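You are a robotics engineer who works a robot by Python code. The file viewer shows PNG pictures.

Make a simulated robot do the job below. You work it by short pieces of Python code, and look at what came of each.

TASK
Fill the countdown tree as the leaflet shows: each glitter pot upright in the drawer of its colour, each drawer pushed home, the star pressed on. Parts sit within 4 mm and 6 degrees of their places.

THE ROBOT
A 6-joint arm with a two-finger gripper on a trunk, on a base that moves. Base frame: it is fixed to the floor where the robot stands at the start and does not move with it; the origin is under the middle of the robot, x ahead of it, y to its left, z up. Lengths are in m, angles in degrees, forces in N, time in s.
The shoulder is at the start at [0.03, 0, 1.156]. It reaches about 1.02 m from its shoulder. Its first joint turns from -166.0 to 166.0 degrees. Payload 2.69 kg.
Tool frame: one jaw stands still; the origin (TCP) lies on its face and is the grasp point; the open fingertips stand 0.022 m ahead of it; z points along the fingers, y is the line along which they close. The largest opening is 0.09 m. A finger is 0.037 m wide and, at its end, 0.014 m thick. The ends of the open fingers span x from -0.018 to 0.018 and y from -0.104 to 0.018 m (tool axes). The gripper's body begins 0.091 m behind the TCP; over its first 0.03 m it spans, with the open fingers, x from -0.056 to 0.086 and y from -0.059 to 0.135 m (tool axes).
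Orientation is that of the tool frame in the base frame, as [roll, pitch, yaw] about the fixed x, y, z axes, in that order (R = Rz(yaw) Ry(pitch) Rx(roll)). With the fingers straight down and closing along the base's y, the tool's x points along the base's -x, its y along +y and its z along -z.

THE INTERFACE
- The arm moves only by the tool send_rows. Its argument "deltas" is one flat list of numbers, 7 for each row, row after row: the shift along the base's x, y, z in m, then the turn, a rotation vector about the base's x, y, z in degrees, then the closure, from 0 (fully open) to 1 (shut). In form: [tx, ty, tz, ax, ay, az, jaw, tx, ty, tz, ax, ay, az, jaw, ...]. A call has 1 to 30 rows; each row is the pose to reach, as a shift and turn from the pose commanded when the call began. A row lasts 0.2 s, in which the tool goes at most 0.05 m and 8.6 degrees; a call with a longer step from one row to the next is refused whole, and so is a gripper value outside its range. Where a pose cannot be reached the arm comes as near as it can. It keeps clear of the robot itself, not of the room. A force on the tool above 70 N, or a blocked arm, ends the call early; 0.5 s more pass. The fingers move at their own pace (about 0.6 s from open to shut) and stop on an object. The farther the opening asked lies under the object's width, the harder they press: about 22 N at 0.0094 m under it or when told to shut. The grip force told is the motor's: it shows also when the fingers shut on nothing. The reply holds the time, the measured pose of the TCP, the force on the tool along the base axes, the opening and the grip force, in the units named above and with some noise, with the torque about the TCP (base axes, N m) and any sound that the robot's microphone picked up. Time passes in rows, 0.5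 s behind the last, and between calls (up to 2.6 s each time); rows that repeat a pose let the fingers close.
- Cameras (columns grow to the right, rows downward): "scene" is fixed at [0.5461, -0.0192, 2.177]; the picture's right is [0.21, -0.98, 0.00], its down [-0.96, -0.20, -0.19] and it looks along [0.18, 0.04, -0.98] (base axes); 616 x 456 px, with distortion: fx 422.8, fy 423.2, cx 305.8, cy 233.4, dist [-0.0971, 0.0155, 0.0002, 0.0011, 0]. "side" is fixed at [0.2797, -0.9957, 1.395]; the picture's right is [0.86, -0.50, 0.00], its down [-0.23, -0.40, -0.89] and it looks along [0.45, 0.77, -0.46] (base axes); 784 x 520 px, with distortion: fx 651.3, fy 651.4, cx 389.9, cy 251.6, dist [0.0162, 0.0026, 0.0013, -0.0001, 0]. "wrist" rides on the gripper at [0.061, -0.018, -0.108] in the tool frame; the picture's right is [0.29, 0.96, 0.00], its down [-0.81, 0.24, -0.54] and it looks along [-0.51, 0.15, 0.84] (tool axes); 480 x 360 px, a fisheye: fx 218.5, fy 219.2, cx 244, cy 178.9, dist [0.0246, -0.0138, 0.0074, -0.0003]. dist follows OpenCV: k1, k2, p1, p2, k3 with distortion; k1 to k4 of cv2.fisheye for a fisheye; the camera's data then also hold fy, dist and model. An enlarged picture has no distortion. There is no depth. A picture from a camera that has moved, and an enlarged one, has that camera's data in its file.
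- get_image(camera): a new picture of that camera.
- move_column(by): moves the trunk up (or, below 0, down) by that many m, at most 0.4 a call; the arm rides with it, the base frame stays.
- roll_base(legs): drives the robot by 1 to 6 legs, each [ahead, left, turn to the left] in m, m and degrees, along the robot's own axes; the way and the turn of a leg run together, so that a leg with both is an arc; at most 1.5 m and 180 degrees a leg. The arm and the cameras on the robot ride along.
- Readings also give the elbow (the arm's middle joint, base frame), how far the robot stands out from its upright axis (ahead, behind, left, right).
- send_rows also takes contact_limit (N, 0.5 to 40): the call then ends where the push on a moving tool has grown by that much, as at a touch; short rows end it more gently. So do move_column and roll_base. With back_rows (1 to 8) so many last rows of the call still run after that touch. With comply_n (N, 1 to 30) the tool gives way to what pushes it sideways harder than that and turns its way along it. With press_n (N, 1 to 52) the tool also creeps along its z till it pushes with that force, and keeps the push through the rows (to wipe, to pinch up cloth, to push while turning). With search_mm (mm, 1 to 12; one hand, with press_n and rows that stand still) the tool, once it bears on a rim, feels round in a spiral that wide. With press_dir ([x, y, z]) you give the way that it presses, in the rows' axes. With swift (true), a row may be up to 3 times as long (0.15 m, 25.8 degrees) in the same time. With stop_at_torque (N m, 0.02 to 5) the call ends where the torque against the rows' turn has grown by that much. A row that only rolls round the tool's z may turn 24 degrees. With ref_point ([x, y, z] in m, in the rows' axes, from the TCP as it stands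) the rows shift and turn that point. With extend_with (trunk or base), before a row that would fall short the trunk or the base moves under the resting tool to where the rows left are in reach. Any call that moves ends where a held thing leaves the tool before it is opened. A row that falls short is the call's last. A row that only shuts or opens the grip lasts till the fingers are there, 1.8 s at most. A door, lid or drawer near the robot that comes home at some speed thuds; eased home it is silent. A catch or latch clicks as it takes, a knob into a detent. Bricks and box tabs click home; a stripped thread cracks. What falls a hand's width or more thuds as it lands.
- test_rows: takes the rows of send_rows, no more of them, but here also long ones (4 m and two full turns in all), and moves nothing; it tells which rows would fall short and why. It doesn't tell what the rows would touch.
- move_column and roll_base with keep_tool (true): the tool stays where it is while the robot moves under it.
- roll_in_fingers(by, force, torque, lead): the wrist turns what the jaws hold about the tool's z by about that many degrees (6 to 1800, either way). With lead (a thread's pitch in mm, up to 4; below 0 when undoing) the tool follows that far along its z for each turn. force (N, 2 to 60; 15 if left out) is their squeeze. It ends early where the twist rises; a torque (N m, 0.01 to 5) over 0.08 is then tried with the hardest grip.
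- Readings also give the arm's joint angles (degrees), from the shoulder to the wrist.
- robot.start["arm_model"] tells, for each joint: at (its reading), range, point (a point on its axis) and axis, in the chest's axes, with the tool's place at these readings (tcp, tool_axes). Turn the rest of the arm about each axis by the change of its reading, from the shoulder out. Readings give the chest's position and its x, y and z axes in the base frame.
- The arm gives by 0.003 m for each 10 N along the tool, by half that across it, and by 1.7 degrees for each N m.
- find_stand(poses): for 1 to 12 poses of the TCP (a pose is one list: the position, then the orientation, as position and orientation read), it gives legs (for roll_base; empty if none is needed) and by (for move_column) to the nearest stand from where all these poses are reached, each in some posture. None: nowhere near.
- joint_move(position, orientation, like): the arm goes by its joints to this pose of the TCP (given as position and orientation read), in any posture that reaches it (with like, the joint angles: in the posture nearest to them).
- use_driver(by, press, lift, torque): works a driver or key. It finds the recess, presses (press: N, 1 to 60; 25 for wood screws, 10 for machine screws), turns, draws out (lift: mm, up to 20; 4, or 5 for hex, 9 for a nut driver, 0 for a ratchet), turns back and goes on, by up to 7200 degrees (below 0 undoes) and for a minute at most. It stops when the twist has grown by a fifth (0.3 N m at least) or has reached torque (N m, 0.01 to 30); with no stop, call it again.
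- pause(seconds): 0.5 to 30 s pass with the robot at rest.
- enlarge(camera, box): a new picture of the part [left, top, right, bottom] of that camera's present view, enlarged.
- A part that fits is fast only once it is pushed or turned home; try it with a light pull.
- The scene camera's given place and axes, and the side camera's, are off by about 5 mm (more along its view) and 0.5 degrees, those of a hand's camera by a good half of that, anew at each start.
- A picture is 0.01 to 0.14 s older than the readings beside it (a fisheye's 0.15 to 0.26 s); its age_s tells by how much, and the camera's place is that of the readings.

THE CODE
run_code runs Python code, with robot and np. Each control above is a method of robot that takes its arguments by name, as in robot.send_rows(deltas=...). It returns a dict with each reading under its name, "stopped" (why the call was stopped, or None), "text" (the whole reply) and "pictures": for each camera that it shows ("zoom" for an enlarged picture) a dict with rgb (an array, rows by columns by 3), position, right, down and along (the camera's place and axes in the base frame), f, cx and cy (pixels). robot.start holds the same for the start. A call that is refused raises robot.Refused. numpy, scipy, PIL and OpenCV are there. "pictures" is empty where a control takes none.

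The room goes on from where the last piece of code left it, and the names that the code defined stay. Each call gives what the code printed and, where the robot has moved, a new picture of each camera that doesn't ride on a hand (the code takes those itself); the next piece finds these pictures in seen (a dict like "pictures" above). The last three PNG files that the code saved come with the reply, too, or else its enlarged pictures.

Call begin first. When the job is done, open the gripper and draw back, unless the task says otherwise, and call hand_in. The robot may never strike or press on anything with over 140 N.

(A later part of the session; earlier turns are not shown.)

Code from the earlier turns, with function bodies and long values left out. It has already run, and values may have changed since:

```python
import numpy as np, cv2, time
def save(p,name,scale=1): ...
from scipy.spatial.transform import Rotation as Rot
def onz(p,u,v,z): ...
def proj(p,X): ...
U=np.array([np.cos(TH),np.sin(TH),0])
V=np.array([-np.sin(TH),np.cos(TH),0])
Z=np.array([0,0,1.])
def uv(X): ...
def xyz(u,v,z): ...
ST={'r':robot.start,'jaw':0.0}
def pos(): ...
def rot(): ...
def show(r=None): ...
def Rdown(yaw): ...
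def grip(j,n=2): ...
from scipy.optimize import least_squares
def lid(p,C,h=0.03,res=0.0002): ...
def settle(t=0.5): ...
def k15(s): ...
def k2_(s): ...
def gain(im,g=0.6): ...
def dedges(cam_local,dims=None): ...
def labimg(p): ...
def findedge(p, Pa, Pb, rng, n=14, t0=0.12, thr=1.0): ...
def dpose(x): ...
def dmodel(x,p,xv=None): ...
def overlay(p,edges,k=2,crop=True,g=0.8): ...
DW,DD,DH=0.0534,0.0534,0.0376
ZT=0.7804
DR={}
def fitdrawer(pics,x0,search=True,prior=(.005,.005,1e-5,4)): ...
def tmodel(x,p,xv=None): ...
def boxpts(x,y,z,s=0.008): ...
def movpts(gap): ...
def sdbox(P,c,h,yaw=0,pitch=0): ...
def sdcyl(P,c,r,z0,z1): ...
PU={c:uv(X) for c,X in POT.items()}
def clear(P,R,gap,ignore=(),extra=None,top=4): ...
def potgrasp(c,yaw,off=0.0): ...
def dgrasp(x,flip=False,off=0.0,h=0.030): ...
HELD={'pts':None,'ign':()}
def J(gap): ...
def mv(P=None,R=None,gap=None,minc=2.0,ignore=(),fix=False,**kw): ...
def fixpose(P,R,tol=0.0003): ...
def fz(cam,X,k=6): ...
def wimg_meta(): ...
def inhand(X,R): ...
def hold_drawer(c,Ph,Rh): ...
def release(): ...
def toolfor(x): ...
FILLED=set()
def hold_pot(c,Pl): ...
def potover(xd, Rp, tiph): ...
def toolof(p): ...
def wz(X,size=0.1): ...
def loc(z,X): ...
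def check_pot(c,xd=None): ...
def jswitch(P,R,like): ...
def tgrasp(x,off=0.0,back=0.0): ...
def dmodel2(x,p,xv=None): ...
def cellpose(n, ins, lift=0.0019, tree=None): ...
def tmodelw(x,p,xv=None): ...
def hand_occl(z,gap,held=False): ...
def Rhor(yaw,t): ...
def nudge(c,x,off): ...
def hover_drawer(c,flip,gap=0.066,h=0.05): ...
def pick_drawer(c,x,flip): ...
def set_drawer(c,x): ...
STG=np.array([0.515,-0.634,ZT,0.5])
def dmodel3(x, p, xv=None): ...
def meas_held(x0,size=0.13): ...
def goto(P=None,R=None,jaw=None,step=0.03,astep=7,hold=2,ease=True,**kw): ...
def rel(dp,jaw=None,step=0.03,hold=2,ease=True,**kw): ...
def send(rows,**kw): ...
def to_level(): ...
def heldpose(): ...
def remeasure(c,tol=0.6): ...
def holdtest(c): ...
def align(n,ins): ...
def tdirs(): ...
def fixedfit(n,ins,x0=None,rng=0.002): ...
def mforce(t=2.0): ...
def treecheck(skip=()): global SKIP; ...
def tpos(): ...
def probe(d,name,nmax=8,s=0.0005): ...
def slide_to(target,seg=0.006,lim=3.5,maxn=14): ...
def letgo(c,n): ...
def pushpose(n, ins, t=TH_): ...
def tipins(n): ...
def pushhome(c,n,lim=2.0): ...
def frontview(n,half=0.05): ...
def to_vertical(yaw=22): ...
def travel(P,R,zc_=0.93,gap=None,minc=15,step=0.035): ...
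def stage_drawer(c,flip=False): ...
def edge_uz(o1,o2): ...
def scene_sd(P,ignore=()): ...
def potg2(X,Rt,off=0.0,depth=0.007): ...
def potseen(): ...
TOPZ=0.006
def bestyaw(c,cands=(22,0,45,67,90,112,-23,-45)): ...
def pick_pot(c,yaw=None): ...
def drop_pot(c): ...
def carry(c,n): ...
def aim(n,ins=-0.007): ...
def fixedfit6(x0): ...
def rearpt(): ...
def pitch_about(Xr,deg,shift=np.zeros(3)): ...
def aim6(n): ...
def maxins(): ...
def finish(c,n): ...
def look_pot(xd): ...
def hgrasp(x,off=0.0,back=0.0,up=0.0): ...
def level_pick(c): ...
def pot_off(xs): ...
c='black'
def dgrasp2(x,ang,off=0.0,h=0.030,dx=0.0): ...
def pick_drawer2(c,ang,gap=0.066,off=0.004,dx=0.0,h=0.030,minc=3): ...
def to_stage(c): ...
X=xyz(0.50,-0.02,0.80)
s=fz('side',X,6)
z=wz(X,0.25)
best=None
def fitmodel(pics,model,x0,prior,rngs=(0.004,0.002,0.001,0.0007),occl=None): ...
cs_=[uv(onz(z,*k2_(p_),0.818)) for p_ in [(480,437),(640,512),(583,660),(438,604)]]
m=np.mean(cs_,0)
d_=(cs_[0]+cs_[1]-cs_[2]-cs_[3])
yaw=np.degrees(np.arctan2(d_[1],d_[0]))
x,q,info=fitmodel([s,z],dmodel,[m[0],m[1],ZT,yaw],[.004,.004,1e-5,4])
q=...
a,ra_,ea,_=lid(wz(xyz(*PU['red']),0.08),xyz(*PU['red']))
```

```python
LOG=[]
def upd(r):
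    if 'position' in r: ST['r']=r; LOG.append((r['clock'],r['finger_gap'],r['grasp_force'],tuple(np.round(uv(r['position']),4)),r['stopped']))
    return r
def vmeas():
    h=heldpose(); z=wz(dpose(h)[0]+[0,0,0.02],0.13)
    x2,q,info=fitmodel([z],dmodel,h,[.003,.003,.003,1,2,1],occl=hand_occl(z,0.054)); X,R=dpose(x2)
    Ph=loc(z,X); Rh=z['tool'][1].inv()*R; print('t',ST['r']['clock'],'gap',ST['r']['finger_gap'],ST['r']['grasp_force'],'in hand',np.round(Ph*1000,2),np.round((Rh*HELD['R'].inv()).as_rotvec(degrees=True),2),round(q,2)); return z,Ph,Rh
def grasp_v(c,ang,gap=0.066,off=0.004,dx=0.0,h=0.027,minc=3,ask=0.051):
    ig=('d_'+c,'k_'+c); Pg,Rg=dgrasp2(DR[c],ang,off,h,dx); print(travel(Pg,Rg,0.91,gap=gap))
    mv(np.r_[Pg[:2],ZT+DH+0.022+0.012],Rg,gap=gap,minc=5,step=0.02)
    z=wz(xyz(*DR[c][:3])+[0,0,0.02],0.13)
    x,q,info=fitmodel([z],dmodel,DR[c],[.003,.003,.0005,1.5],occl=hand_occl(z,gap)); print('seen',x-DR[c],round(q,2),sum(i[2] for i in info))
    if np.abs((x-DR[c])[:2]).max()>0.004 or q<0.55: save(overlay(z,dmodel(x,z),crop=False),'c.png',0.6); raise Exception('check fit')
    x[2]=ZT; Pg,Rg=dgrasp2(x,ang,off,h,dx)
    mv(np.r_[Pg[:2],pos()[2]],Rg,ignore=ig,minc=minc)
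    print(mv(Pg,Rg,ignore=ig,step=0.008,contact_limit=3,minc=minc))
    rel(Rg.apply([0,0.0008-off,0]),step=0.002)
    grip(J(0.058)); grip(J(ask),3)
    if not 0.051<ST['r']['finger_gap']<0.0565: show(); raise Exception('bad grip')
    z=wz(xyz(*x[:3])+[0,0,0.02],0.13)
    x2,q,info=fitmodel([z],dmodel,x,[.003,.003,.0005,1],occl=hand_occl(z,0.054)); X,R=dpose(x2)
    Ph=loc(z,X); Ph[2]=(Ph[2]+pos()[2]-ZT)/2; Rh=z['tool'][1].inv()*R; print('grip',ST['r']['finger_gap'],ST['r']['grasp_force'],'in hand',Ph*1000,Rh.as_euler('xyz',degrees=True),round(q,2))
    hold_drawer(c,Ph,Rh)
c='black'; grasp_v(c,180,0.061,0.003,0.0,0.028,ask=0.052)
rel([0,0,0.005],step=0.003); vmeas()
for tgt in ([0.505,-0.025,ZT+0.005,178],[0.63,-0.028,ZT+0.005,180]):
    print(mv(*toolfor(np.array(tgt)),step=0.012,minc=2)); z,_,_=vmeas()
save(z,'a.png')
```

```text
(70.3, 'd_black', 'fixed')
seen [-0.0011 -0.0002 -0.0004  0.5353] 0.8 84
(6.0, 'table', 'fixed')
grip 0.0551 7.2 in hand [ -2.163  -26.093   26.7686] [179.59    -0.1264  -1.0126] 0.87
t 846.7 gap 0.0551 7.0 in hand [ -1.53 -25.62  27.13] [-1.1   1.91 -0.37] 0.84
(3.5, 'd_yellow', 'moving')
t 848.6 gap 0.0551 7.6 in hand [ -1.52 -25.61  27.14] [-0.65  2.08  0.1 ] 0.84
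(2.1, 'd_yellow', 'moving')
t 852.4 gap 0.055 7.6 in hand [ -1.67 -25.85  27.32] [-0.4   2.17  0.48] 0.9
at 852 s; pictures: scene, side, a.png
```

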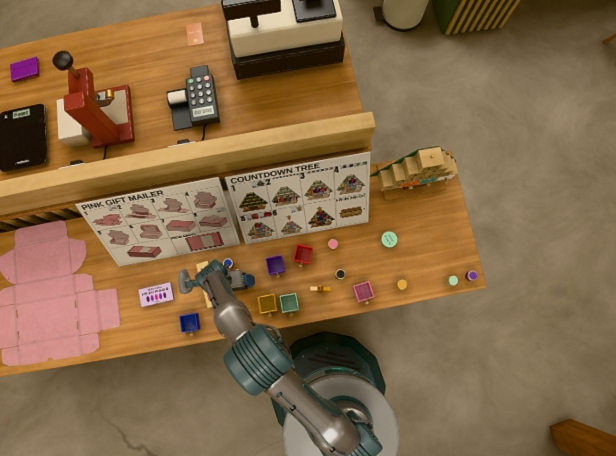

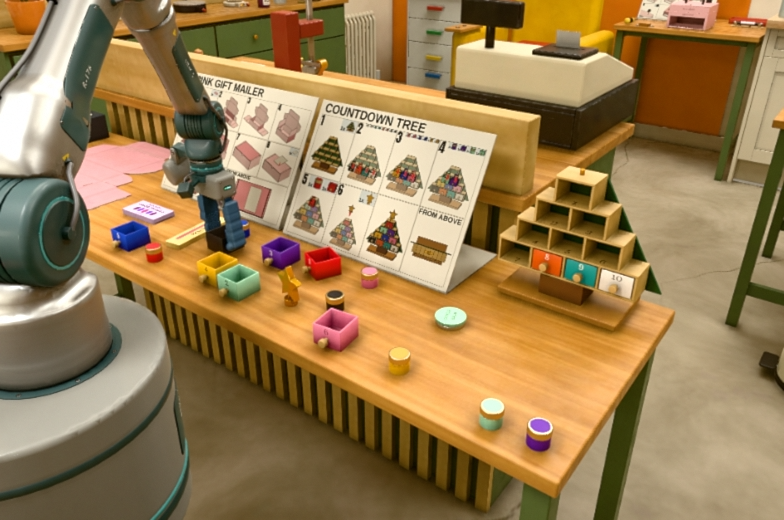

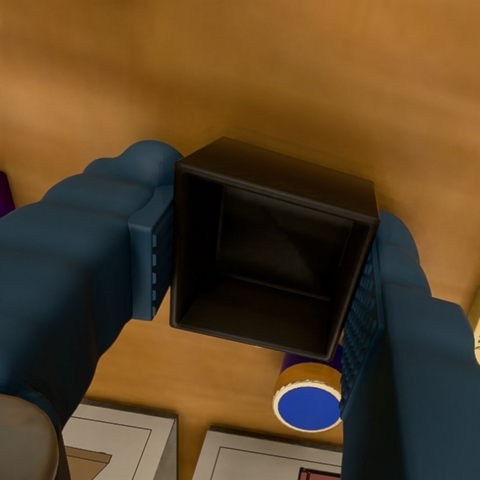

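```python
P0,R0=toolfor(np.array([0.625,-0.04,ZT+0.005,180])); mv(P0,R0)
rng_=np.random.default_rng(1)
def exercise(N):
    g0=ST['r']['finger_gap']; t0=ST['r']['clock']; gs=[]
    for i in range(N):
        if i%2==0: r=goto(np.r_[pos()[:2],P0[2]+rng_.uniform(0,0.007)],step=0.01)
        else: r=goto(np.r_[(P0+U*rng_.uniform(-.006,.006)+V*rng_.uniform(-.012,.012))[:2],pos()[2]],Rot.from_euler('z',rng_.uniform(-10,10),degrees=True)*R0,step=0.02)
        gs.append(round(r['finger_gap']*1000,1))
        if r['stopped'] or abs(r['finger_gap']-g0)>0.00035: print('EVENT at call',i,'t',r['clock']-t0); break
    print('time',ST['r']['clock']-t0,gs); vmeas()
exercise(90)
```

```text
time 77.39999999999998 [55.0, 55.0, 55.0, 55.0, 55.0, 55.0, 55.0, 55.0, 55.0, 55.0, 55.0, 55.0, 55.0, 55.0, 55.0, 55.0, 55.0, 55.0, 55.0, 55.0, 55.0, 55.0, 55.0, 55.0, 55.0, 55.0, 55.0, 55.0, 55.0, 55.0, 55.0, 55.0, 55.0, 55.0, 55.0, 55.0, 55.0, 55.0, 55.0, 55.0, 55.0, 55.0, 55.0, 55.0, 55.0, 55.0, 55.0, 55.0, 55.0, 55.0, 55.0, 55.0, 55.0, 55.0, 55.0, 55.0, 55.0, 55.0, 55.0, 55.0, 55.0, 55.0, 55.0, 55.0, 55.0, 55.0, 55.0, 55.0, 55.0, 55.0, 55.0, 55.0, 55.0, 55.0, 55.0, 55.0, 55.0, 55.0, 55.0, 55.0, 55.0, 55.0, 55.0, 55.0, 55.0, 55.0, 55.0, 55.0, 55.0, 55.0]
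t 930.6 gap 0.055 7.4 in hand [ -1.67 -25.84  27.37] [-0.29  2.    0.4 ] 0.96
at 931 s; pictures: scene, side, 969_zoom.png
```

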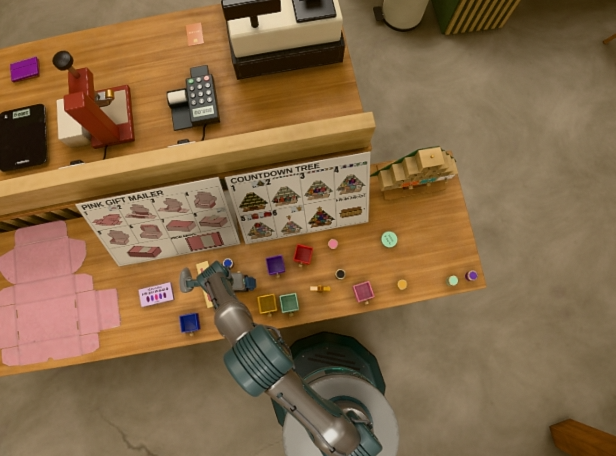

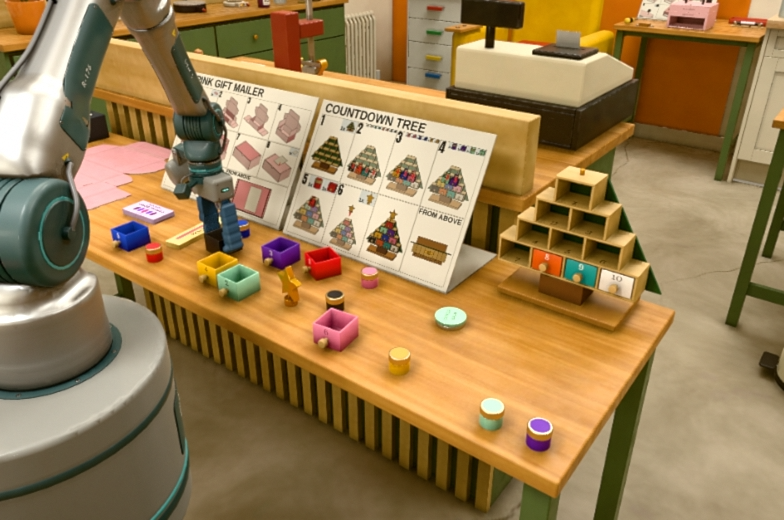

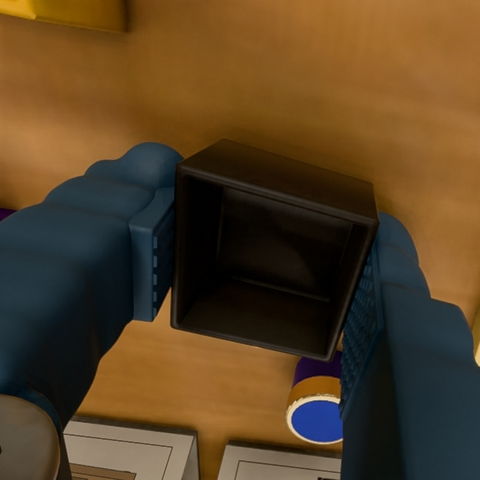

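```python
mv(P0,R0); grip(J(0.046),3); vmeas()
def exercise(N):
    g0=ST['r']['finger_gap']; t0=ST['r']['clock']; gs=[]
    for i in range(N):
        if i%2==0: r=goto(np.r_[pos()[:2],P0[2]+rng_.uniform(0,0.007)],step=0.004)
        else: r=goto(np.r_[(P0+U*rng_.uniform(-.006,.006)+V*rng_.uniform(-.012,.012))[:2],pos()[2]],Rot.from_euler('z',rng_.uniform(-10,10),degrees=True)*R0,step=0.008,astep=4)
        gs.append(round(r['finger_gap']*1000,1))
        if r['stopped'] or abs(r['finger_gap']-g0)>0.00035: print('EVENT at call',i,'t',r['clock']-t0,gs[-3:]); break
    print('time',ST['r']['clock']-t0,sorted(set(gs))); return vmeas()
t0=time.time(); z,_,_=exercise(140); print(time.time()-t0); save(z,'a.png')
```

```text
t 932.3 gap 0.0543 20.2 in hand [ -1.87 -25.83  27.53] [0.07 1.72 0.79] 0.94
time 155.20000000000005 [54.3]
t 1087.5 gap 0.0543 20.5 in hand [ -1.98 -25.76  27.57] [0.03 0.98 0.28] 0.94
233.55623316764832
at 1088 s; pictures: scene, side, a.png
```

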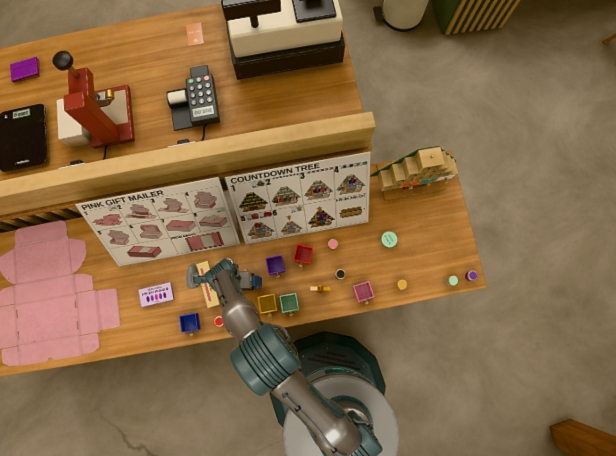

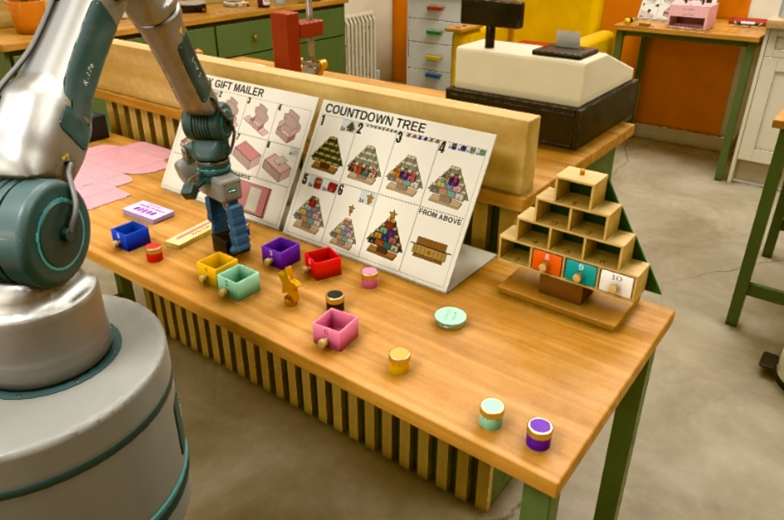

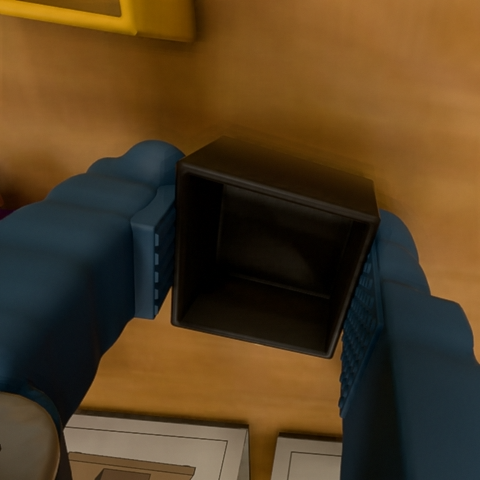

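```python
def regrip(ask,h):
    mv(P0,R0,minc=0); rel([0,0,-0.009],step=0.0015,ease=False,contact_limit=2.0); grip(J(0.060))
    Rn=Rot.from_euler('z',rng_.uniform(-.6,.6),degrees=True)*R0
    goto(np.r_[(pos()+R0.apply([rng_.uniform(-.002,.002),0.001,0]))[:2],ZT+h],Rn); grip(J(0.057)); grip(J(ask),3)
    rel([0,0,0.008],step=0.004)
def longcall():
    ph=rng_.uniform(0,6.28); rows=[]; A=rng_.choice([-1,1])
    for k in range(1,21):
        s_=np.sin(2*np.pi*k/10); rows.append((A*V*0.013*s_+U*0.005*np.sin(2*np.pi*k/5)+Z*0.003*(1-np.cos(2*np.pi*k/4)),np.array([0,0,10*np.sin(2*np.pi*k/20)*A]),ST['jaw']))
    return send(rows)
def trials(N,ask,h=0.030):
    ev=0
    for i in range(N):
        regrip(ask,h); g=[ST['r']['finger_gap']]
        for j in range(3):
            time.sleep(1.5); r=longcall(); g.append(r['finger_gap'])
        bad=max(g)-min(g)>0.00025; print(i,np.round(np.array(g)*1000,1),'EVENT' if bad else '')
        if bad: return vmeas()
    return vmeas()
t0=time.time(); z,Ph,Rh=trials(10,0.046); print(time.time()-t0); save(z,'a.png')
```

```text
0 [53.3 53.3 53.3 53.3] 
1 [54. 54. 54. 54.] 
2 [54.2 54.2 53.3 53.3] EVENT
t 1147.4 gap 0.0533 15.4 in hand [ -2.91 -25.81  34.71] [0.12 1.3  0.29] 0.86
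86.32338643074036
at 1147 s; pictures: scene, side, a.png
```

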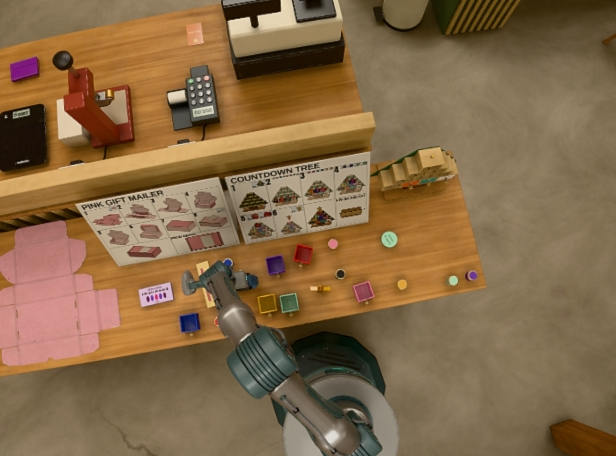

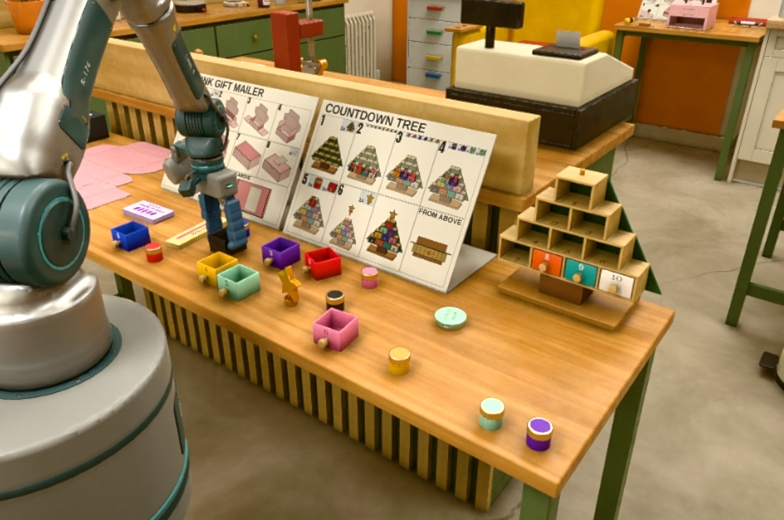

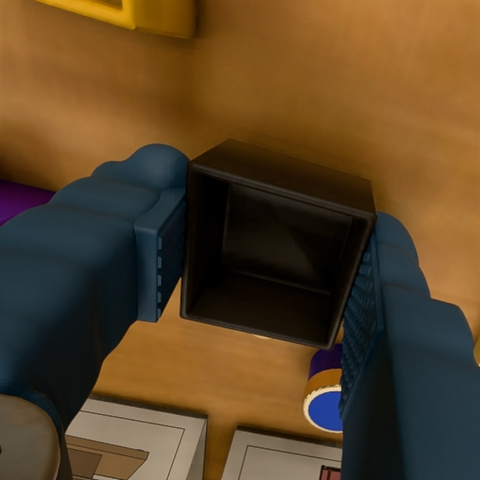

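```python
def inz():
    h=np.r_[uv(pos()+rot().apply([HELD['P'][0],HELD['P'][1],0]))[:2],ZT,heldpose()[3]]; z=wz(dpose(h)[0]+[0,0,0.02],0.13)
    x2,q,info=fitmodel([z],dmodel,h,[.003,.003,.003,1],occl=hand_occl(z,0.054)); return loc(z,dpose(x2)[0])*1000,q
rel([0,0,-0.009],step=0.0015,ease=False,contact_limit=2.0); grip(J(0.060))
for h in np.arange(0.0245,0.0425,0.0015):
    goto(np.r_[(pos()+R0.apply([0,0.0005,0]))[:2],ZT+h],R0); settle(0.5); hz=pos()[2]-ZT
    grip(J(0.057)); grip(J(0.051),3); g1=(ST['r']['finger_gap'],ST['r']['grasp_force']); grip(J(0.046),3); g2=(ST['r']['finger_gap'],ST['r']['grasp_force'],ST['r']['mean force'])
    P_,q=inz(); print(round(h*1000,1),round(hz*1000,1),np.round(P_,1),round(q,2),g1,g2)
    grip(J(0.060))
save(np.zeros((8,8,3),np.uint8),'a.png')
```

```text
24.5 25.5 [ -3.5 -26.1  25. ] 0.85 (0.0553, 8.8) (0.0547, 21.3, [-0.14, 0.23, 0.75])
26.0 24.8 [ -3.5 -25.9  25.8] 0.81 (0.0554, 9.7) (0.0543, 20.7, [-0.12, -0.08, 0.48])
27.5 28.9 [ -3.7 -25.8  28.8] 0.85 (0.0545, 8.9) (0.0541, 21.2, [-0.03, -0.29, 0.48])
29.0 28.7 [ -4.1 -26.   29.3] 0.84 (0.0548, 7.9) (0.0538, 21.1, [-0.26, 0.15, 0.03])
30.5 30.9 [ -4.2 -25.5  31.7] 0.83 (0.0544, 6.8) (0.0538, 16.7, [0.18, -0.42, 0.9])
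32.0 32.3 [ -4.5 -25.7  32.8] 0.81 (0.0539, 6.7) (0.0536, 17.1, [0.16, 0.29, 0.12])
33.5 33.2 [ -5.4 -25.8  34.2] 0.78 (0.0538, 6.5) (0.0532, 16.3, [0.12, -0.76, 1.06])
35.0 35.2 [ -5.4 -25.6  36.4] 0.77 (0.0537, 5.5) (0.0529, 17.0, [-0.16, 0.18, -0.21])
36.5 36.4 [ -5.2 -25.6  37.9] 0.79 (0.0535, 4.8) (0.0532, 16.4, [0.15, -0.13, 1.31])
38.0 38.6 [ -4.3 -25.6  39.1] 0.81 (0.0537, 5.5) (0.0535, 13.0, [0.15, 0.35, 1.42])
39.5 40.6 [ -4.1 -25.8  41.1] 0.79 (0.0537, 4.8) (0.0532, 13.2, [-0.06, -0.17, 1.27])
41.0 40.8 [ -4.2 -25.6  41.1] 0.79 (0.0536, 5.5) (0.0532, 13.2, [-0.06, 0.07, 0.14])
42.5 43.1 [ -3.9 -25.5  43.5] 0.8 (0.0535, 5.4) (0.0531, 13.3, [0.02, 0.05, -0.07])
at 1213 s; pictures: scene, side, a.png
```

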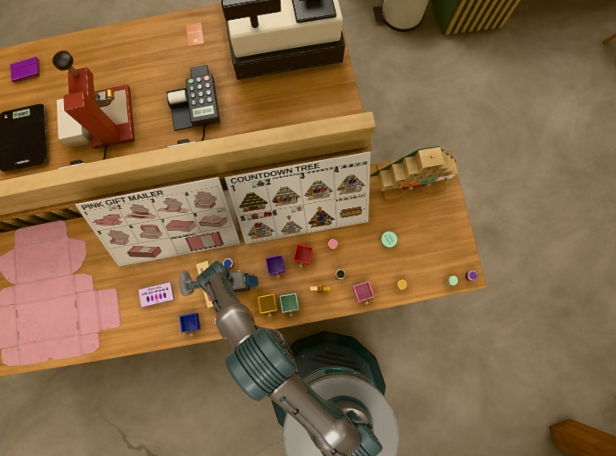

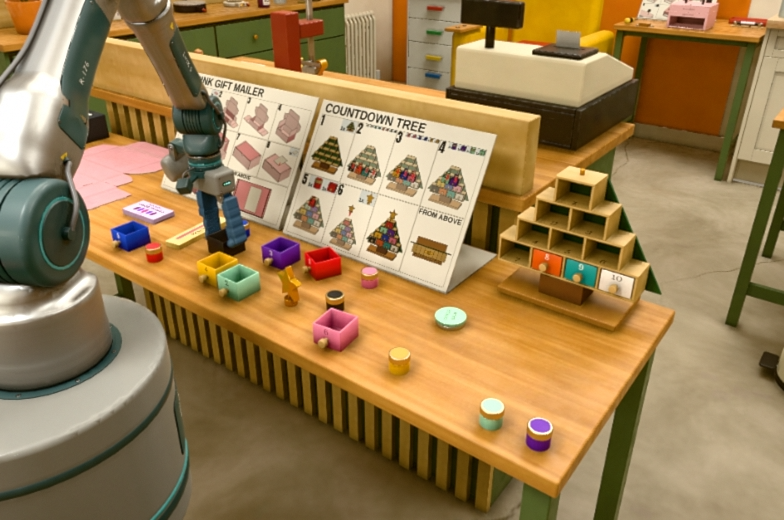

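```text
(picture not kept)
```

```python
def quiet(f,*a,**k):
    import io,contextlib
    with contextlib.redirect_stdout(io.StringIO()): return f(*a,**k)
def regrip(ask,h,first=False):
    if not first:
        goto(np.r_[P0[:2],pos()[2]],R0); rel([0,0,-0.010],step=0.0015,ease=False,contact_limit=2.0); grip(J(0.060))
    Rn=Rot.from_euler('z',rng_.uniform(-.6,.6),degrees=True)*R0
    goto(np.r_[(pos()+R0.apply([-0.003 if first else rng_.uniform(-.001,.001),0.001,0]))[:2],ZT+h],Rn); grip(J(0.057)); grip(J(ask),3)
    HELD['P'][2]=pos()[2]-ZT; rel([0,0,0.006],step=0.003)
def trials(N,ask,h,first=False):
    for i in range(N):
        regrip(ask,h,first and i==0); g=[ST['r']['finger_gap']]; z,Pa,Ra=quiet(vmeas); HELD['P']=Pa.copy()
        for j in range(3): r=longcall(); g.append(r['finger_gap'])
        z,Pb,Rb=quiet(vmeas)
        print(i,np.round(np.array(g)*1000,1),ST['r']['grasp_force'],np.round(Pa*1000,1),'moved',np.round((Pb-Pa)*1000,2),np.round(np.degrees((Rb*Ra.inv()).magnitude()),2))
    return z
t0=time.time(); z=trials(10,0.049,0.041,True); print(time.time()-t0); save(z,'a.png')
```

```text
STOPPED stopped in row 8: the held thing left the tool; the commanded pose is now the measured one
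0 [53.3 49.3 49.3 49.3] 0.0 [ -0.4 -25.4  41.2] moved [ 4.88 -2.05  0.33] 1.75
1 [53.2 53.2 53.2 53.2] 9.2 [ -0.1 -25.9  41.3] moved [-0.08  0.09  0.05] 0.29
2 [53.1 53.1 53.1 53.1] 8.9 [  0.1 -25.4  41.8] moved [-0.02 -0.    0.05] 0.04
3 [52.7 52.7 52.7 52.7] 8.6 [  0.2 -25.4  42.4] moved [0.02 0.02 0.01] 0.17
4 [53.2 53.2 53.2 53.2] 8.4 [  2.  -25.9  41.1] moved [-0.51  0.3   0.2 ] 1.33
5 [53.2 53.2 53.2 53.2] 9.2 [  0.8 -25.6  40.8] moved [-2.94  0.52  1.1 ] 6.3
6 [53.3 53.3 53.3 53.3] 8.5 [  1.3 -25.1  41.7] moved [-0.06 -0.02 -0.01] 0.12
7 [53.2 53.2 53.2 53.2] 8.5 [  0.6 -25.5  42.8] moved [-0.01 -0.09  0.06] 0.29
8 [53. 53. 53. 53.] 8.6 [ -0.1 -25.3  42.1] moved [-3.14  0.52  1.  ] 6.93
9 [53.1 53.1 53.1 53.1] 8.6 [  1.1 -25.4  41.8] moved [-2.64  0.37  0.94] 5.67
287.521607875824
at 1412 s; pictures: scene, side, a.png
```

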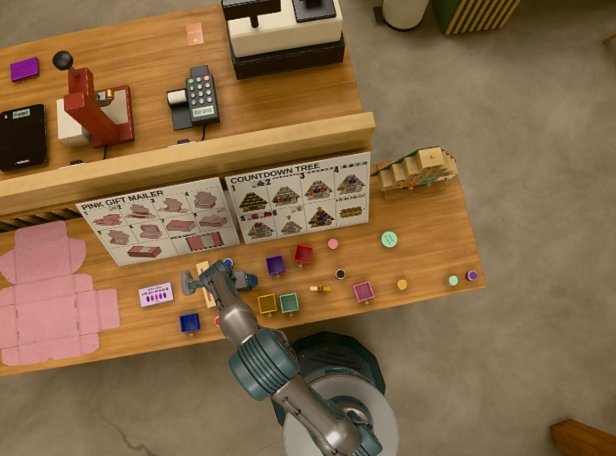

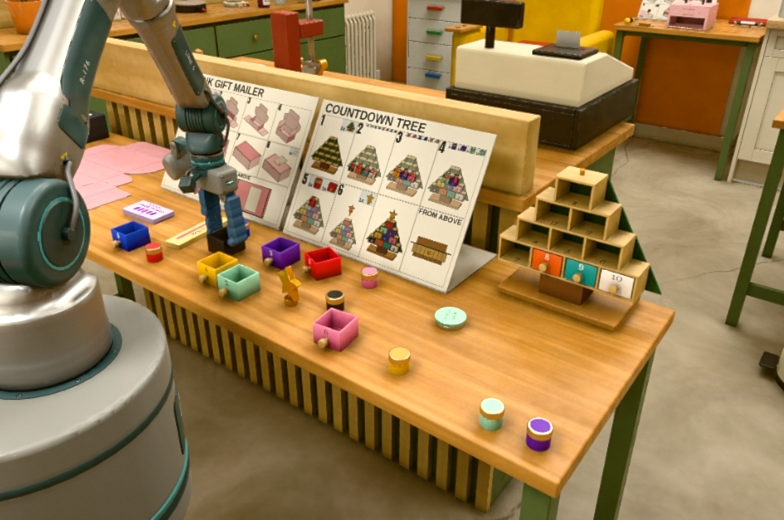

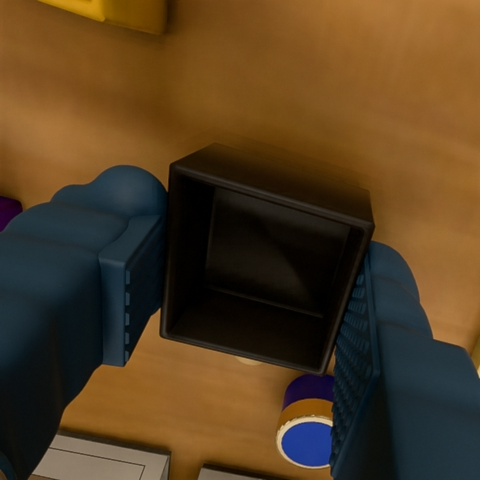

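```python
def longcall():
    rows=[]; A=rng_.choice([-1,1])
    for k in range(1,21):
        s_=np.sin(2*np.pi*k/10); rows.append((A*V*0.012*s_-U*0.004*(1-np.cos(2*np.pi*k/5))+Z*0.003*(1-np.cos(2*np.pi*k/4)),np.array([0,0,10*np.sin(2*np.pi*k/20)*A]),ST['jaw']))
    r=send(rows)
    if r['stopped']: raise Exception(r['stopped'])
    return r
z,Pa,Ra=quiet(vmeas); hold_drawer(c,Pa,Ra); print(np.round(Pa*1000,1),Ra.as_euler('xyz',degrees=True),heldpose(),clear(pos(),rot(),0.054,HELD['ign'],HELD['pts']))
rel([0,0,0.003])
for i in range(4):
    for j in range(3): longcall()
    z,Pb,Rb=quiet(vmeas); print('same grip',ST['r']['finger_gap'],np.round((Pb-Pa)*1000,2),np.round(np.degrees((Rb*Ra.inv()).magnitude()),2))
save(z,'a.png')
```

```text
[  0.6 -25.7  42.1] [179.0946   0.2703  -0.6591] [   0.6227   -0.0381    0.7845 -179.7418   -0.5726   -0.7088] [(3.5, 'table', 'held'), (26.5, 'p_blue', 'held'), (29.6, 'd_yellow', 'moving'), (38.3, 'd_purple', 'moving')]
same grip 0.0531 [-2.49  0.54  0.84] 5.39
same grip 0.0531 [0.83 0.05 3.46] 1.72
same grip 0.0531 [-2.48  0.61  4.52] 5.65
same grip 0.0531 [0.88 0.11 3.43] 1.8
at 1466 s; pictures: scene, side, a.png
```

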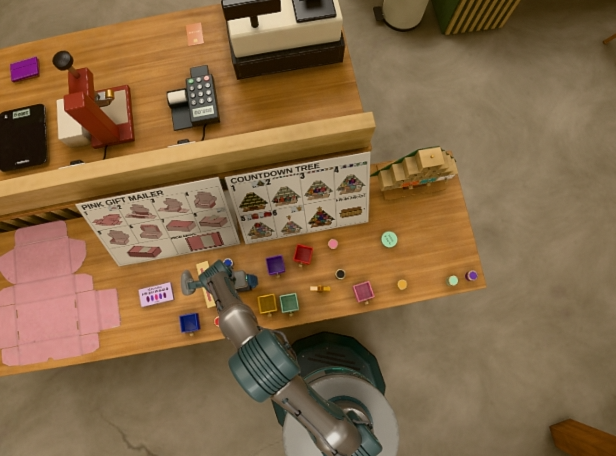

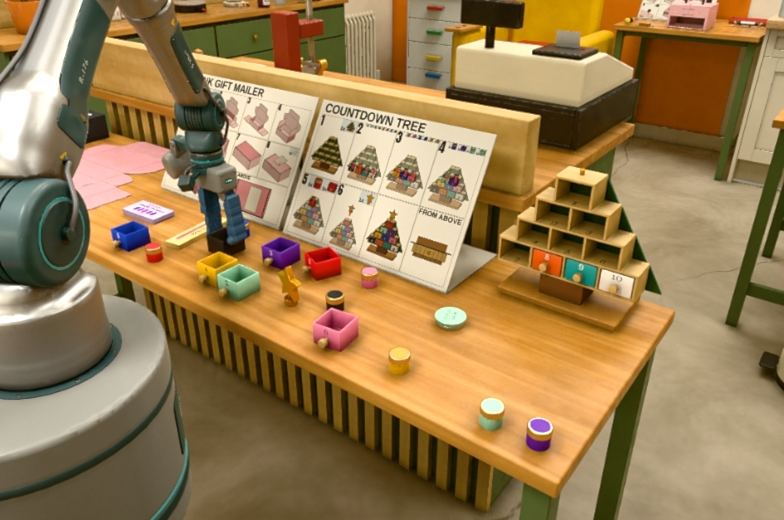

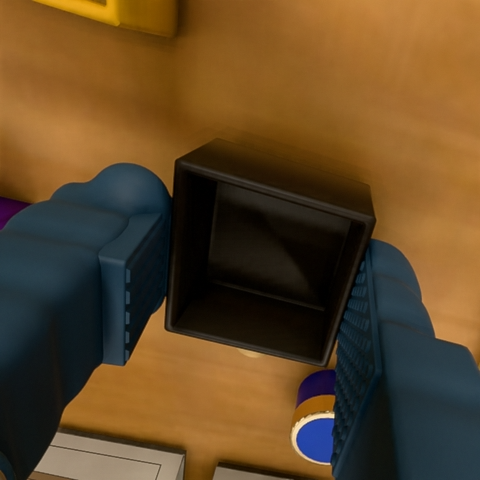

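```python
EV=[]
def reseat(ask,h):
    goto(np.r_[P0[:2],pos()[2]],R0); rel([0,0,-0.016],step=0.002,ease=False,contact_limit=2.0); grip(J(0.061)); rel(R0.apply([0,0.002,0]),step=0.002)
    hh=np.r_[uv(pos()+rot().apply([0,-DW/2-0.002,0]))[:2],ZT,180]; z=wz(dpose(hh)[0]+[0,0,0.02],0.13)
    x2,q,info=fitmodel([z],dmodel,hh,[.004,.004,1e-5,1.5],occl=hand_occl(z,0.061)); x2[3]=180+rng_.uniform(-.5,.5)
    if q<0.6: save(overlay(z,dmodel(x2,z),crop=False),'a.png'); raise Exception('fit')
    goto(*dgrasp2(x2,180,0.001,h),step=0.006); grip(J(0.058)); grip(J(ask),3); rel([0,0,0.007],step=0.003)
    goto(np.r_[P0[:2],pos()[2]],R0)
def zig(n0,n1,A):
    f=lambda k:(A*V*0.012*np.sin(2*np.pi*k/10)-U*0.004*(1-np.cos(2*np.pi*k/5))+Z*0.002*(1-np.cos(2*np.pi*k/4)),np.array([0,0,10*np.sin(2*np.pi*k/20)*A]))
    return [(f(k)[0]-f(n0)[0],f(k)[1]-f(n0)[1],ST['jaw']) for k in range(n0+1,n1+1)]
TT={'short':0.,'long':0.}
def compare(N,ask=0.046,h=0.028,blocks=8):
    for i in range(N):
        reseat(ask,h); g=ST['r']['finger_gap']; tg=ST['r']['clock']; ev=None
        for b in range(blocks):
            kind='short' if (b+i)%2 else 'long'; A=rng_.choice([-1,1])
            for n0,n1 in ([(0,20)] if kind=='long' else [(0,4),(4,8),(8,12),(12,16),(16,20)]):
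                t=ST['r']['clock']; r=send(zig(n0,n1,A)); TT[kind]+=r['clock']-t
                if abs(r['finger_gap']-g)>0.00025 or r['stopped']: ev=(kind,round(r['clock']-tg,1),g,r['finger_gap'],r['stopped']); break
            if ev: break
        print(i,g,ev); EV.append(ev)
        if ev and ev[4]: break
    print(TT)
t0=time.time(); compare(8); print(time.time()-t0); save(np.zeros((8,8,3),np.uint8),'a.png')
```

```text
0 0.0539 None
1 0.0545 None
2 0.0544 None
3 0.0542 ('short', 14.1, 0.0542, 0.0538, None)
4 0.0544 ('long', 15.1, 0.0544, 0.0531, None)
5 0.0545 ('long', 21.1, 0.0545, 0.0537, None)
6 0.0541 None
7 0.0545 ('short', 3.7, 0.0545, 0.0542, None)
{'short': 129.20000000000027, 'long': 93.29999999999995}
393.1354682445526
at 1761 s; pictures: scene, side, a.png
```

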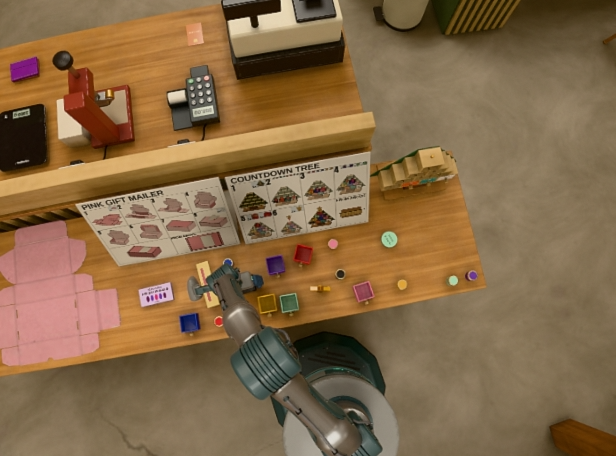

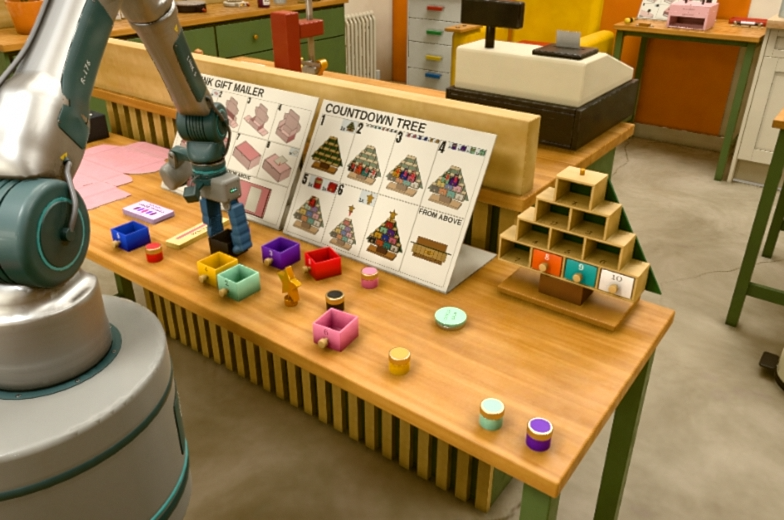

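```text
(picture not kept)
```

```python
def compare(N,ask=0.046,h=0.028,blocks=7):
    T=0
    for i in range(N):
        reseat(ask,h); g=ST['r']['finger_gap']; f=ST['r']['grasp_force']; tg=ST['r']['clock']; ev=None
        for b in range(blocks):
            r=send(zig(0,20,rng_.choice([-1,1])))
            if abs(r['finger_gap']-g)>0.00025 or r['stopped']: ev=(round(r['clock']-tg,1),g,r['finger_gap'],r['stopped']); break
        T+=ST['r']['clock']-tg; print(i,g,f,ST['r']['finger_gap'],ev)
        if ev and ev[3]: break
    print('held for',T)
t0=time.time(); compare(10,0.0537,0.028); print(time.time()-t0); save(np.zeros((8,8,3),np.uint8),'a.png')
```

```text
0 0.0552 4.3 0.0552 None
1 0.0553 4.5 0.0553 None
2 0.0552 2.5 0.0552 None
3 0.0551 3.3 0.0551 None
4 0.0549 2.1 0.0549 None
5 0.0554 3.0 0.0554 None
6 0.0553 4.5 0.0553 None
7 0.0551 2.1 0.0551 None
8 0.0554 4.4 0.0554 None
9 0.0551 4.2 0.0551 None
held for 309.79999999999995
533.0897347927094
at 2161 s; pictures: scene, side, a.png
```

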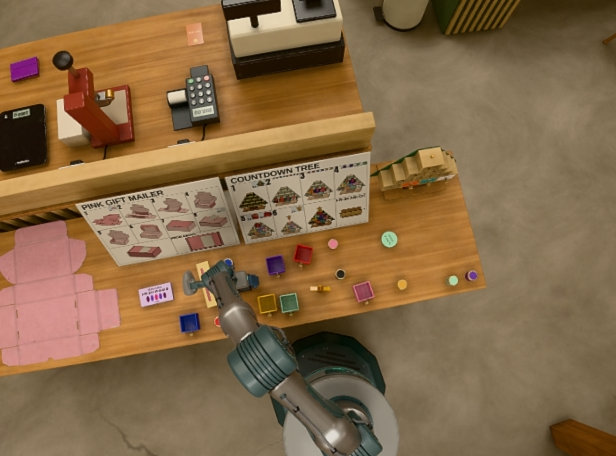

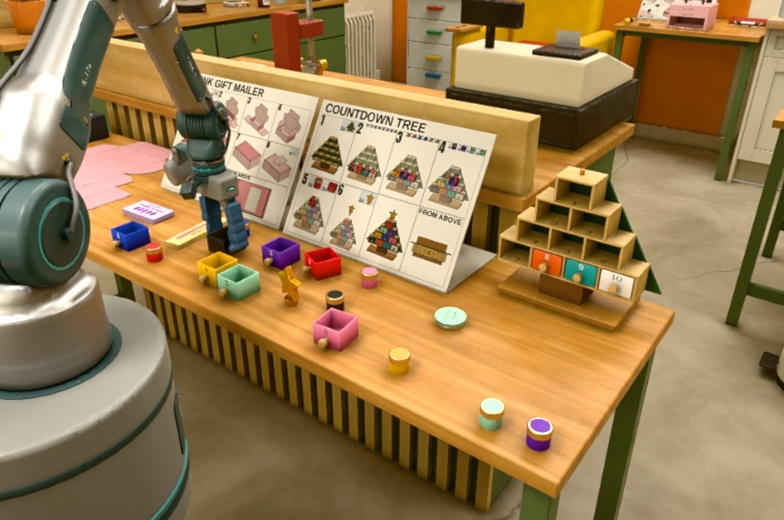

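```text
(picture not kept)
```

```python
ASKV=0.0528
reseat(ASKV,0.028); show(); HELD['P']=np.array([0,-0.0262,0.028]); HELD['R']=Rot.from_euler('x',180,degrees=True); z,Pa,Ra=vmeas()
hold_drawer(c,Pa,Rot.from_euler('x',180,degrees=True))
def via(*pts,step=0.025,minc=5):
    for p_ in pts:
        g=ST['r']['finger_gap']; w=mv(*toolfor(np.array(p_,float)),step=step,minc=minc); print(p_,w,ST['r']['finger_gap'])
        if abs(ST['r']['finger_gap']-g)>0.0004: raise Exception('slipped')
via([0.63,-0.04,ZT+0.047,180],step=0.012,minc=3)
via([0.635,-0.60,ZT+0.047,180],[0.63,-0.66,ZT+0.012,180],[0.63,-0.66,ZT+0.012,90],[0.63,-0.65,ZT+0.012,0.5],[0.60,-0.634,ZT+0.012,0.5],[0.515,-0.634,ZT+0.012,0.5])
set_drawer(c,STG)
x,q,info=fitdrawer([fz('side',xyz(*STG[:3])+[0,0,0.02])],STG); print('staged',x,round(q,2)); DR[c]=x; show()
save(fz('side',xyz(*STG[:3])+[0,0,0.03],4),'a.png')
```

```text
uvz [ 0.6241 -0.0142  0.8139] ori [-179.7, 0.2, -159.2] F [0.1, 0.5, -0.5] gap 0.0554 grip 3.8 q [-51.1, 42.2, 0.0, 105.5, -0.5, 32.1, 31.1] stop None []
t 2169.9 gap 0.0554 3.8 in hand [ -0.13 -26.41  28.62] [ 0.34  1.89 -0.4 ] 0.91
[0.63, -0.04, 0.8274, 180] (18.9, 'table', 'held') 0.0554
[0.635, -0.6, 0.8274, 180] (11.0, 'd_red', 'held') 0.0554
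[0.63, -0.66, 0.7924, 180] (12.0, 'table', 'held') 0.0554
[0.63, -0.66, 0.7924, 90] (12.0, 'table', 'held') 0.0554
[0.63, -0.65, 0.7924, 0.5] (12.0, 'table', 'held') 0.0554
[0.6, -0.634, 0.7924, 0.5] (11.7, 'table', 'held') 0.0554
[0.515, -0.634, 0.7924, 0.5] (11.7, 'table', 'held') 0.0554
(7.0, 'table', 'held')
set down at [-0.028  -1.6432 -0.4206]
staged [ 0.5146 -0.6344  0.7804  0.9811] 0.95
uvz [ 0.5157 -0.6656  0.8575] ori [179.6, 0.0, 22.5] F [0.9, 0.1, 0.4] gap 0.0639 grip 0.1 q [25.1, 36.6, 0.0, 107.4, -0.2, 35.5, 132.9] stop None []
at 2202 s; pictures: scene, side, a.png
```

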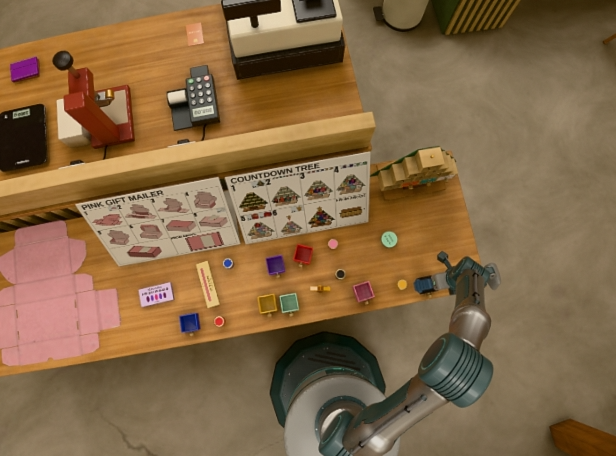

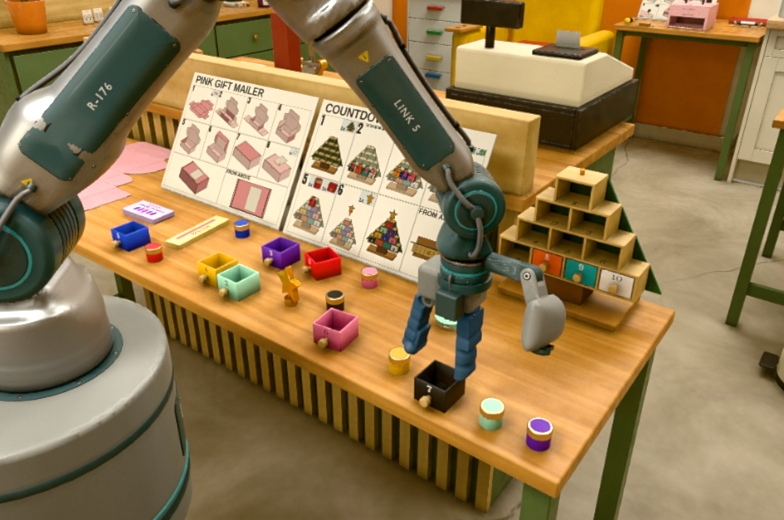

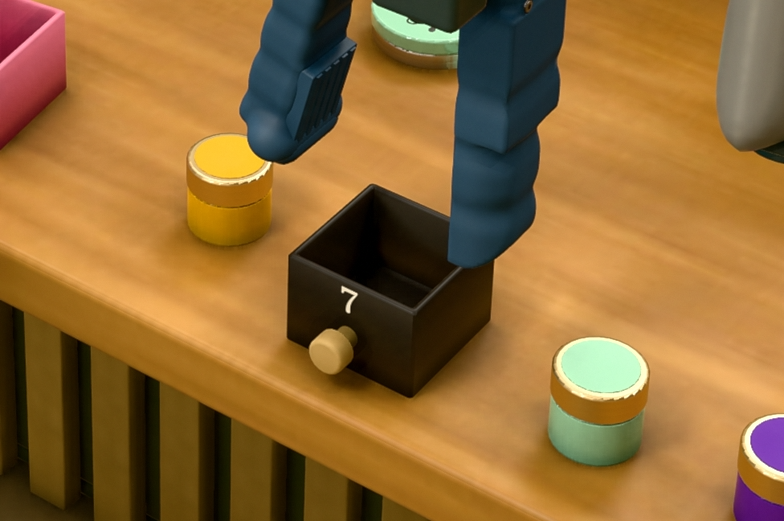

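```python
def pathclear(pts,gap):
    w=(1e9,)
    for (Pa,Ra),(Pb,Rb) in zip(pts[:-1],pts[1:]):
        rv=(Rb*Ra.inv()).as_rotvec(); n_=int(max(2,np.linalg.norm(Pb-Pa)/0.015,np.linalg.norm(rv)/0.1))+1
        for t in np.linspace(0,1,n_)[1:]:
            w=min(w,clear(Pa+t*(Pb-Pa),Rot.from_rotvec(rv*t)*Ra,gap,HELD['ign']+('table',),HELD['pts'],1)[0])
            if w[0]<6: return w
    return w
def lowcarry(Pend,Rend,z0,step=0.025):
    # z0: tool height with the load on the table; ends above Pend at the height it travelled or at Pend's height
    a,b=uv(pos()),uv(Pend); g=ST['r']['finger_gap']; R0_=rot()
    for hh in(0.010,0.046,0.085):
        for lane in(None,0.62,0.605,0.635,0.65):
            zz=z0+hh; pts=[(np.r_[pos()[:2],zz],R0_)]
            if lane is not None: pts+=[(xyz(lane,a[1],zz),R0_),(xyz(lane,b[1],zz),Rend)]
            if Pend[2]>zz+0.002:
                if lane is None:
                    d=np.r_[(Pend-pos())[:2],0]; L=np.linalg.norm(d)
                    if L>0.1: pts+=[(np.r_[(Pend-d/L*0.095)[:2],zz],Rend)]
                pts+=[(np.r_[pts[-1][0][:2],Pend[2]],pts[-1][1]),(Pend,Rend)]
            else: pts+=[(np.r_[Pend[:2],zz],Rend)]
            w=pathclear(pts,g)
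            if w[0]>=6:
                print('route',hh,lane,w)
                for P_,R_ in pts:
                    mv(P_,R_,step=step,minc=3)
                    if abs(ST['r']['finger_gap']-g)>0.0005: raise Exception('slipped')
                return
    raise Exception('no route')
ASKP=0.0293
def pick_pot(c,yaw=None):
    yaw=bestyaw(c) if yaw is None else yaw; ig=('p_'+c,)
    Pg,Rg=potgrasp(c,yaw,0.004); travel(Pg,Rg,0.90,gap=0.044); mv(Pg+[0,0,0.03],Rg,step=0.02,minc=5)
    X=xyz(*PU[c]); z=wz(X,0.09); a,ra_,ea,ia=lid(z,X); print('seen',(uv(a)-PU[c])*1000,ra_,ea)
    if np.abs(a-X).max()>0.004 or abs(ra_-0.0135)>0.0006: save(ia,'a.png'); raise Exception('check lid')
    a=(a+X)/2
    mv(a+Rg.apply([0,0.020,-TOPZ]),Rg,ignore=ig,step=0.01,contact_limit=4)
    mv(a+Rg.apply([0,0.0165,-TOPZ]),Rg,ignore=ig,step=0.01); grip(J(0.037)); grip(J(ASKP),3)
    if not 0.0300<ST['r']['finger_gap']<0.0325 or ST['r']['grasp_force']<2.5: show(); raise Exception('bad grip')
    z0=wz(X,0.09); a0,ra_,ea,_=lid(z0,X); Pl=loc(z0,a0); print('gripped',np.round(Pl*1000,2),round(ra_*1000,2),ST['r']['finger_gap'],ST['r']['grasp_force'])
    hold_pot(c,Pl); rel([0,0,0.006],step=0.003); z1,a1=potseen()
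    if np.abs(loc(z1,a1)-Pl).max()>0.001: save(z1,'a.png'); raise Exception('pot moved')
def check_pot(c,xd=None):
    xd=DR[c] if xd is None else xd
    z=wz(xyz(*xd[:3])+[0,0,0.03],0.12)
    x,q,info=fitmodel([z],dmodel3,xd,[.003,.003,.0005,1],occl=hand_occl(z,ST['r']['finger_gap'])); Xh=xyz(x[0],x[1],x[2]+0.034); a2,ra_,ea,ia=lid(z,Xh)
    off=dpose(x)[1].inv().apply(a2-dpose(x)[0]); print('drawer',x,round(q,2),'POT OFF (depth,left)',off[:2]*1000,'r',round(ra_*1000,2),round(ea*1000,2))
    return z,x,off
def drop_pot(c):
    xd=DR[c]; Rp=Rdown(22+xd[3]); bias=Rp.apply([0,0.0008,0])
    lowcarry(potover(xd,Rp,0.023)+bias,Rp,ZT+0.030+HELD['P'][2])
    mv(potover(xd,Rp,0.021)+bias,Rp,step=0.012); z,x,a2=look_pot(xd)
    d=xyz(x[0],x[1],0)+bias-a2; d[2]=0
    if np.abs(d).max()>0.004: save(overlay(z,dmodel(x,z),crop=False),'a.png'); raise Exception('check')
    rel(d+[0,0,-0.015],step=0.005)
    r=rel([0,0,-0.011],step=0.001,ease=False,contact_limit=2.0); tip=pos()[2]-0.022-ZT-DH; print('tip above rim',round(tip*1000,1),bool(r['stopped']))
    if abs(tip)>0.003: raise Exception('odd height')
    z,x,a2=look_pot(xd); d=xyz(x[0],x[1],0)+bias-a2; d[2]=0
    if np.abs(d).max()>0.0015: rel([0,0,0.002],step=0.002); rel(d,step=0.002); rel([0,0,-0.005],step=0.001,ease=False,contact_limit=2.0); look_pot(xd)
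    grip(J(0.036),3); release(); del PU[c]; FILLED.add(c)
    rel([0,0,0.035],step=0.01); rel(Rp.apply([0,0.012,0]),jaw=J(0.066))
    z,x,off=check_pot(c); save(overlay(z,dmodel(x,z),crop=False),'a.png',0.6)
    xs,q,info=fitdrawer([fz('side',xyz(*xd[:3])+[0,0,0.02])],xd); DR[c]=xs; print('drawer',xs,round(q,2))
    return x,off
print(mv(xyz(0.58,-0.62,0.91),Rdown(-120))); print(mv(None,Rdown(-20)))
pick_pot(c); x,off=drop_pot(c)
```

```text
(24.1, 'd_black', 'fixed')
(76.6, 'd_black', 'fixed')
yaw 112 [(16.6, 'd_pink', 'fixed'), (24.8, 'star', 'fixed')]
seen [-1.0814  0.1232  0.    ] 0.013278976702745306 2.5439907512113964e-05
gripped [  1.18 -15.22   5.51] 13.38 0.0316 5.4
pot in hand [  1.19 -15.22   5.51] 13.37 0.07 0.0316
route 0.01 0.62 (9.3, 'p_pink', 'moving')
Traceback (most recent call last):
  File "code79", line 67, in <module>
    pick_pot(c); x,off=drop_pot(c)
                       ~~~~~~~~^^^
  File "code79", line 52, in drop_pot
    lowcarry(potover(xd,Rp,0.023)+bias,Rp,ZT+0.030+HELD['P'][2])
    ~~~~~~~~^^^^^^^^^^^^^^^^^^^^^^^^^^^^^^^^^^^^^^^^^^^^^^^^^^^^
  File "code79", line 28, in lowcarry
    if abs(ST['r']['finger_gap']-g)>0.0005: raise Exception('slipped')
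                                            ^^^^^^^^^^^^^^^^^^^^^^^^^^
Exception: slipped
at 2225 s; pictures: scene, side, 1791_zoom.png, 1796_zoom.png, 1798_zoom.png
```

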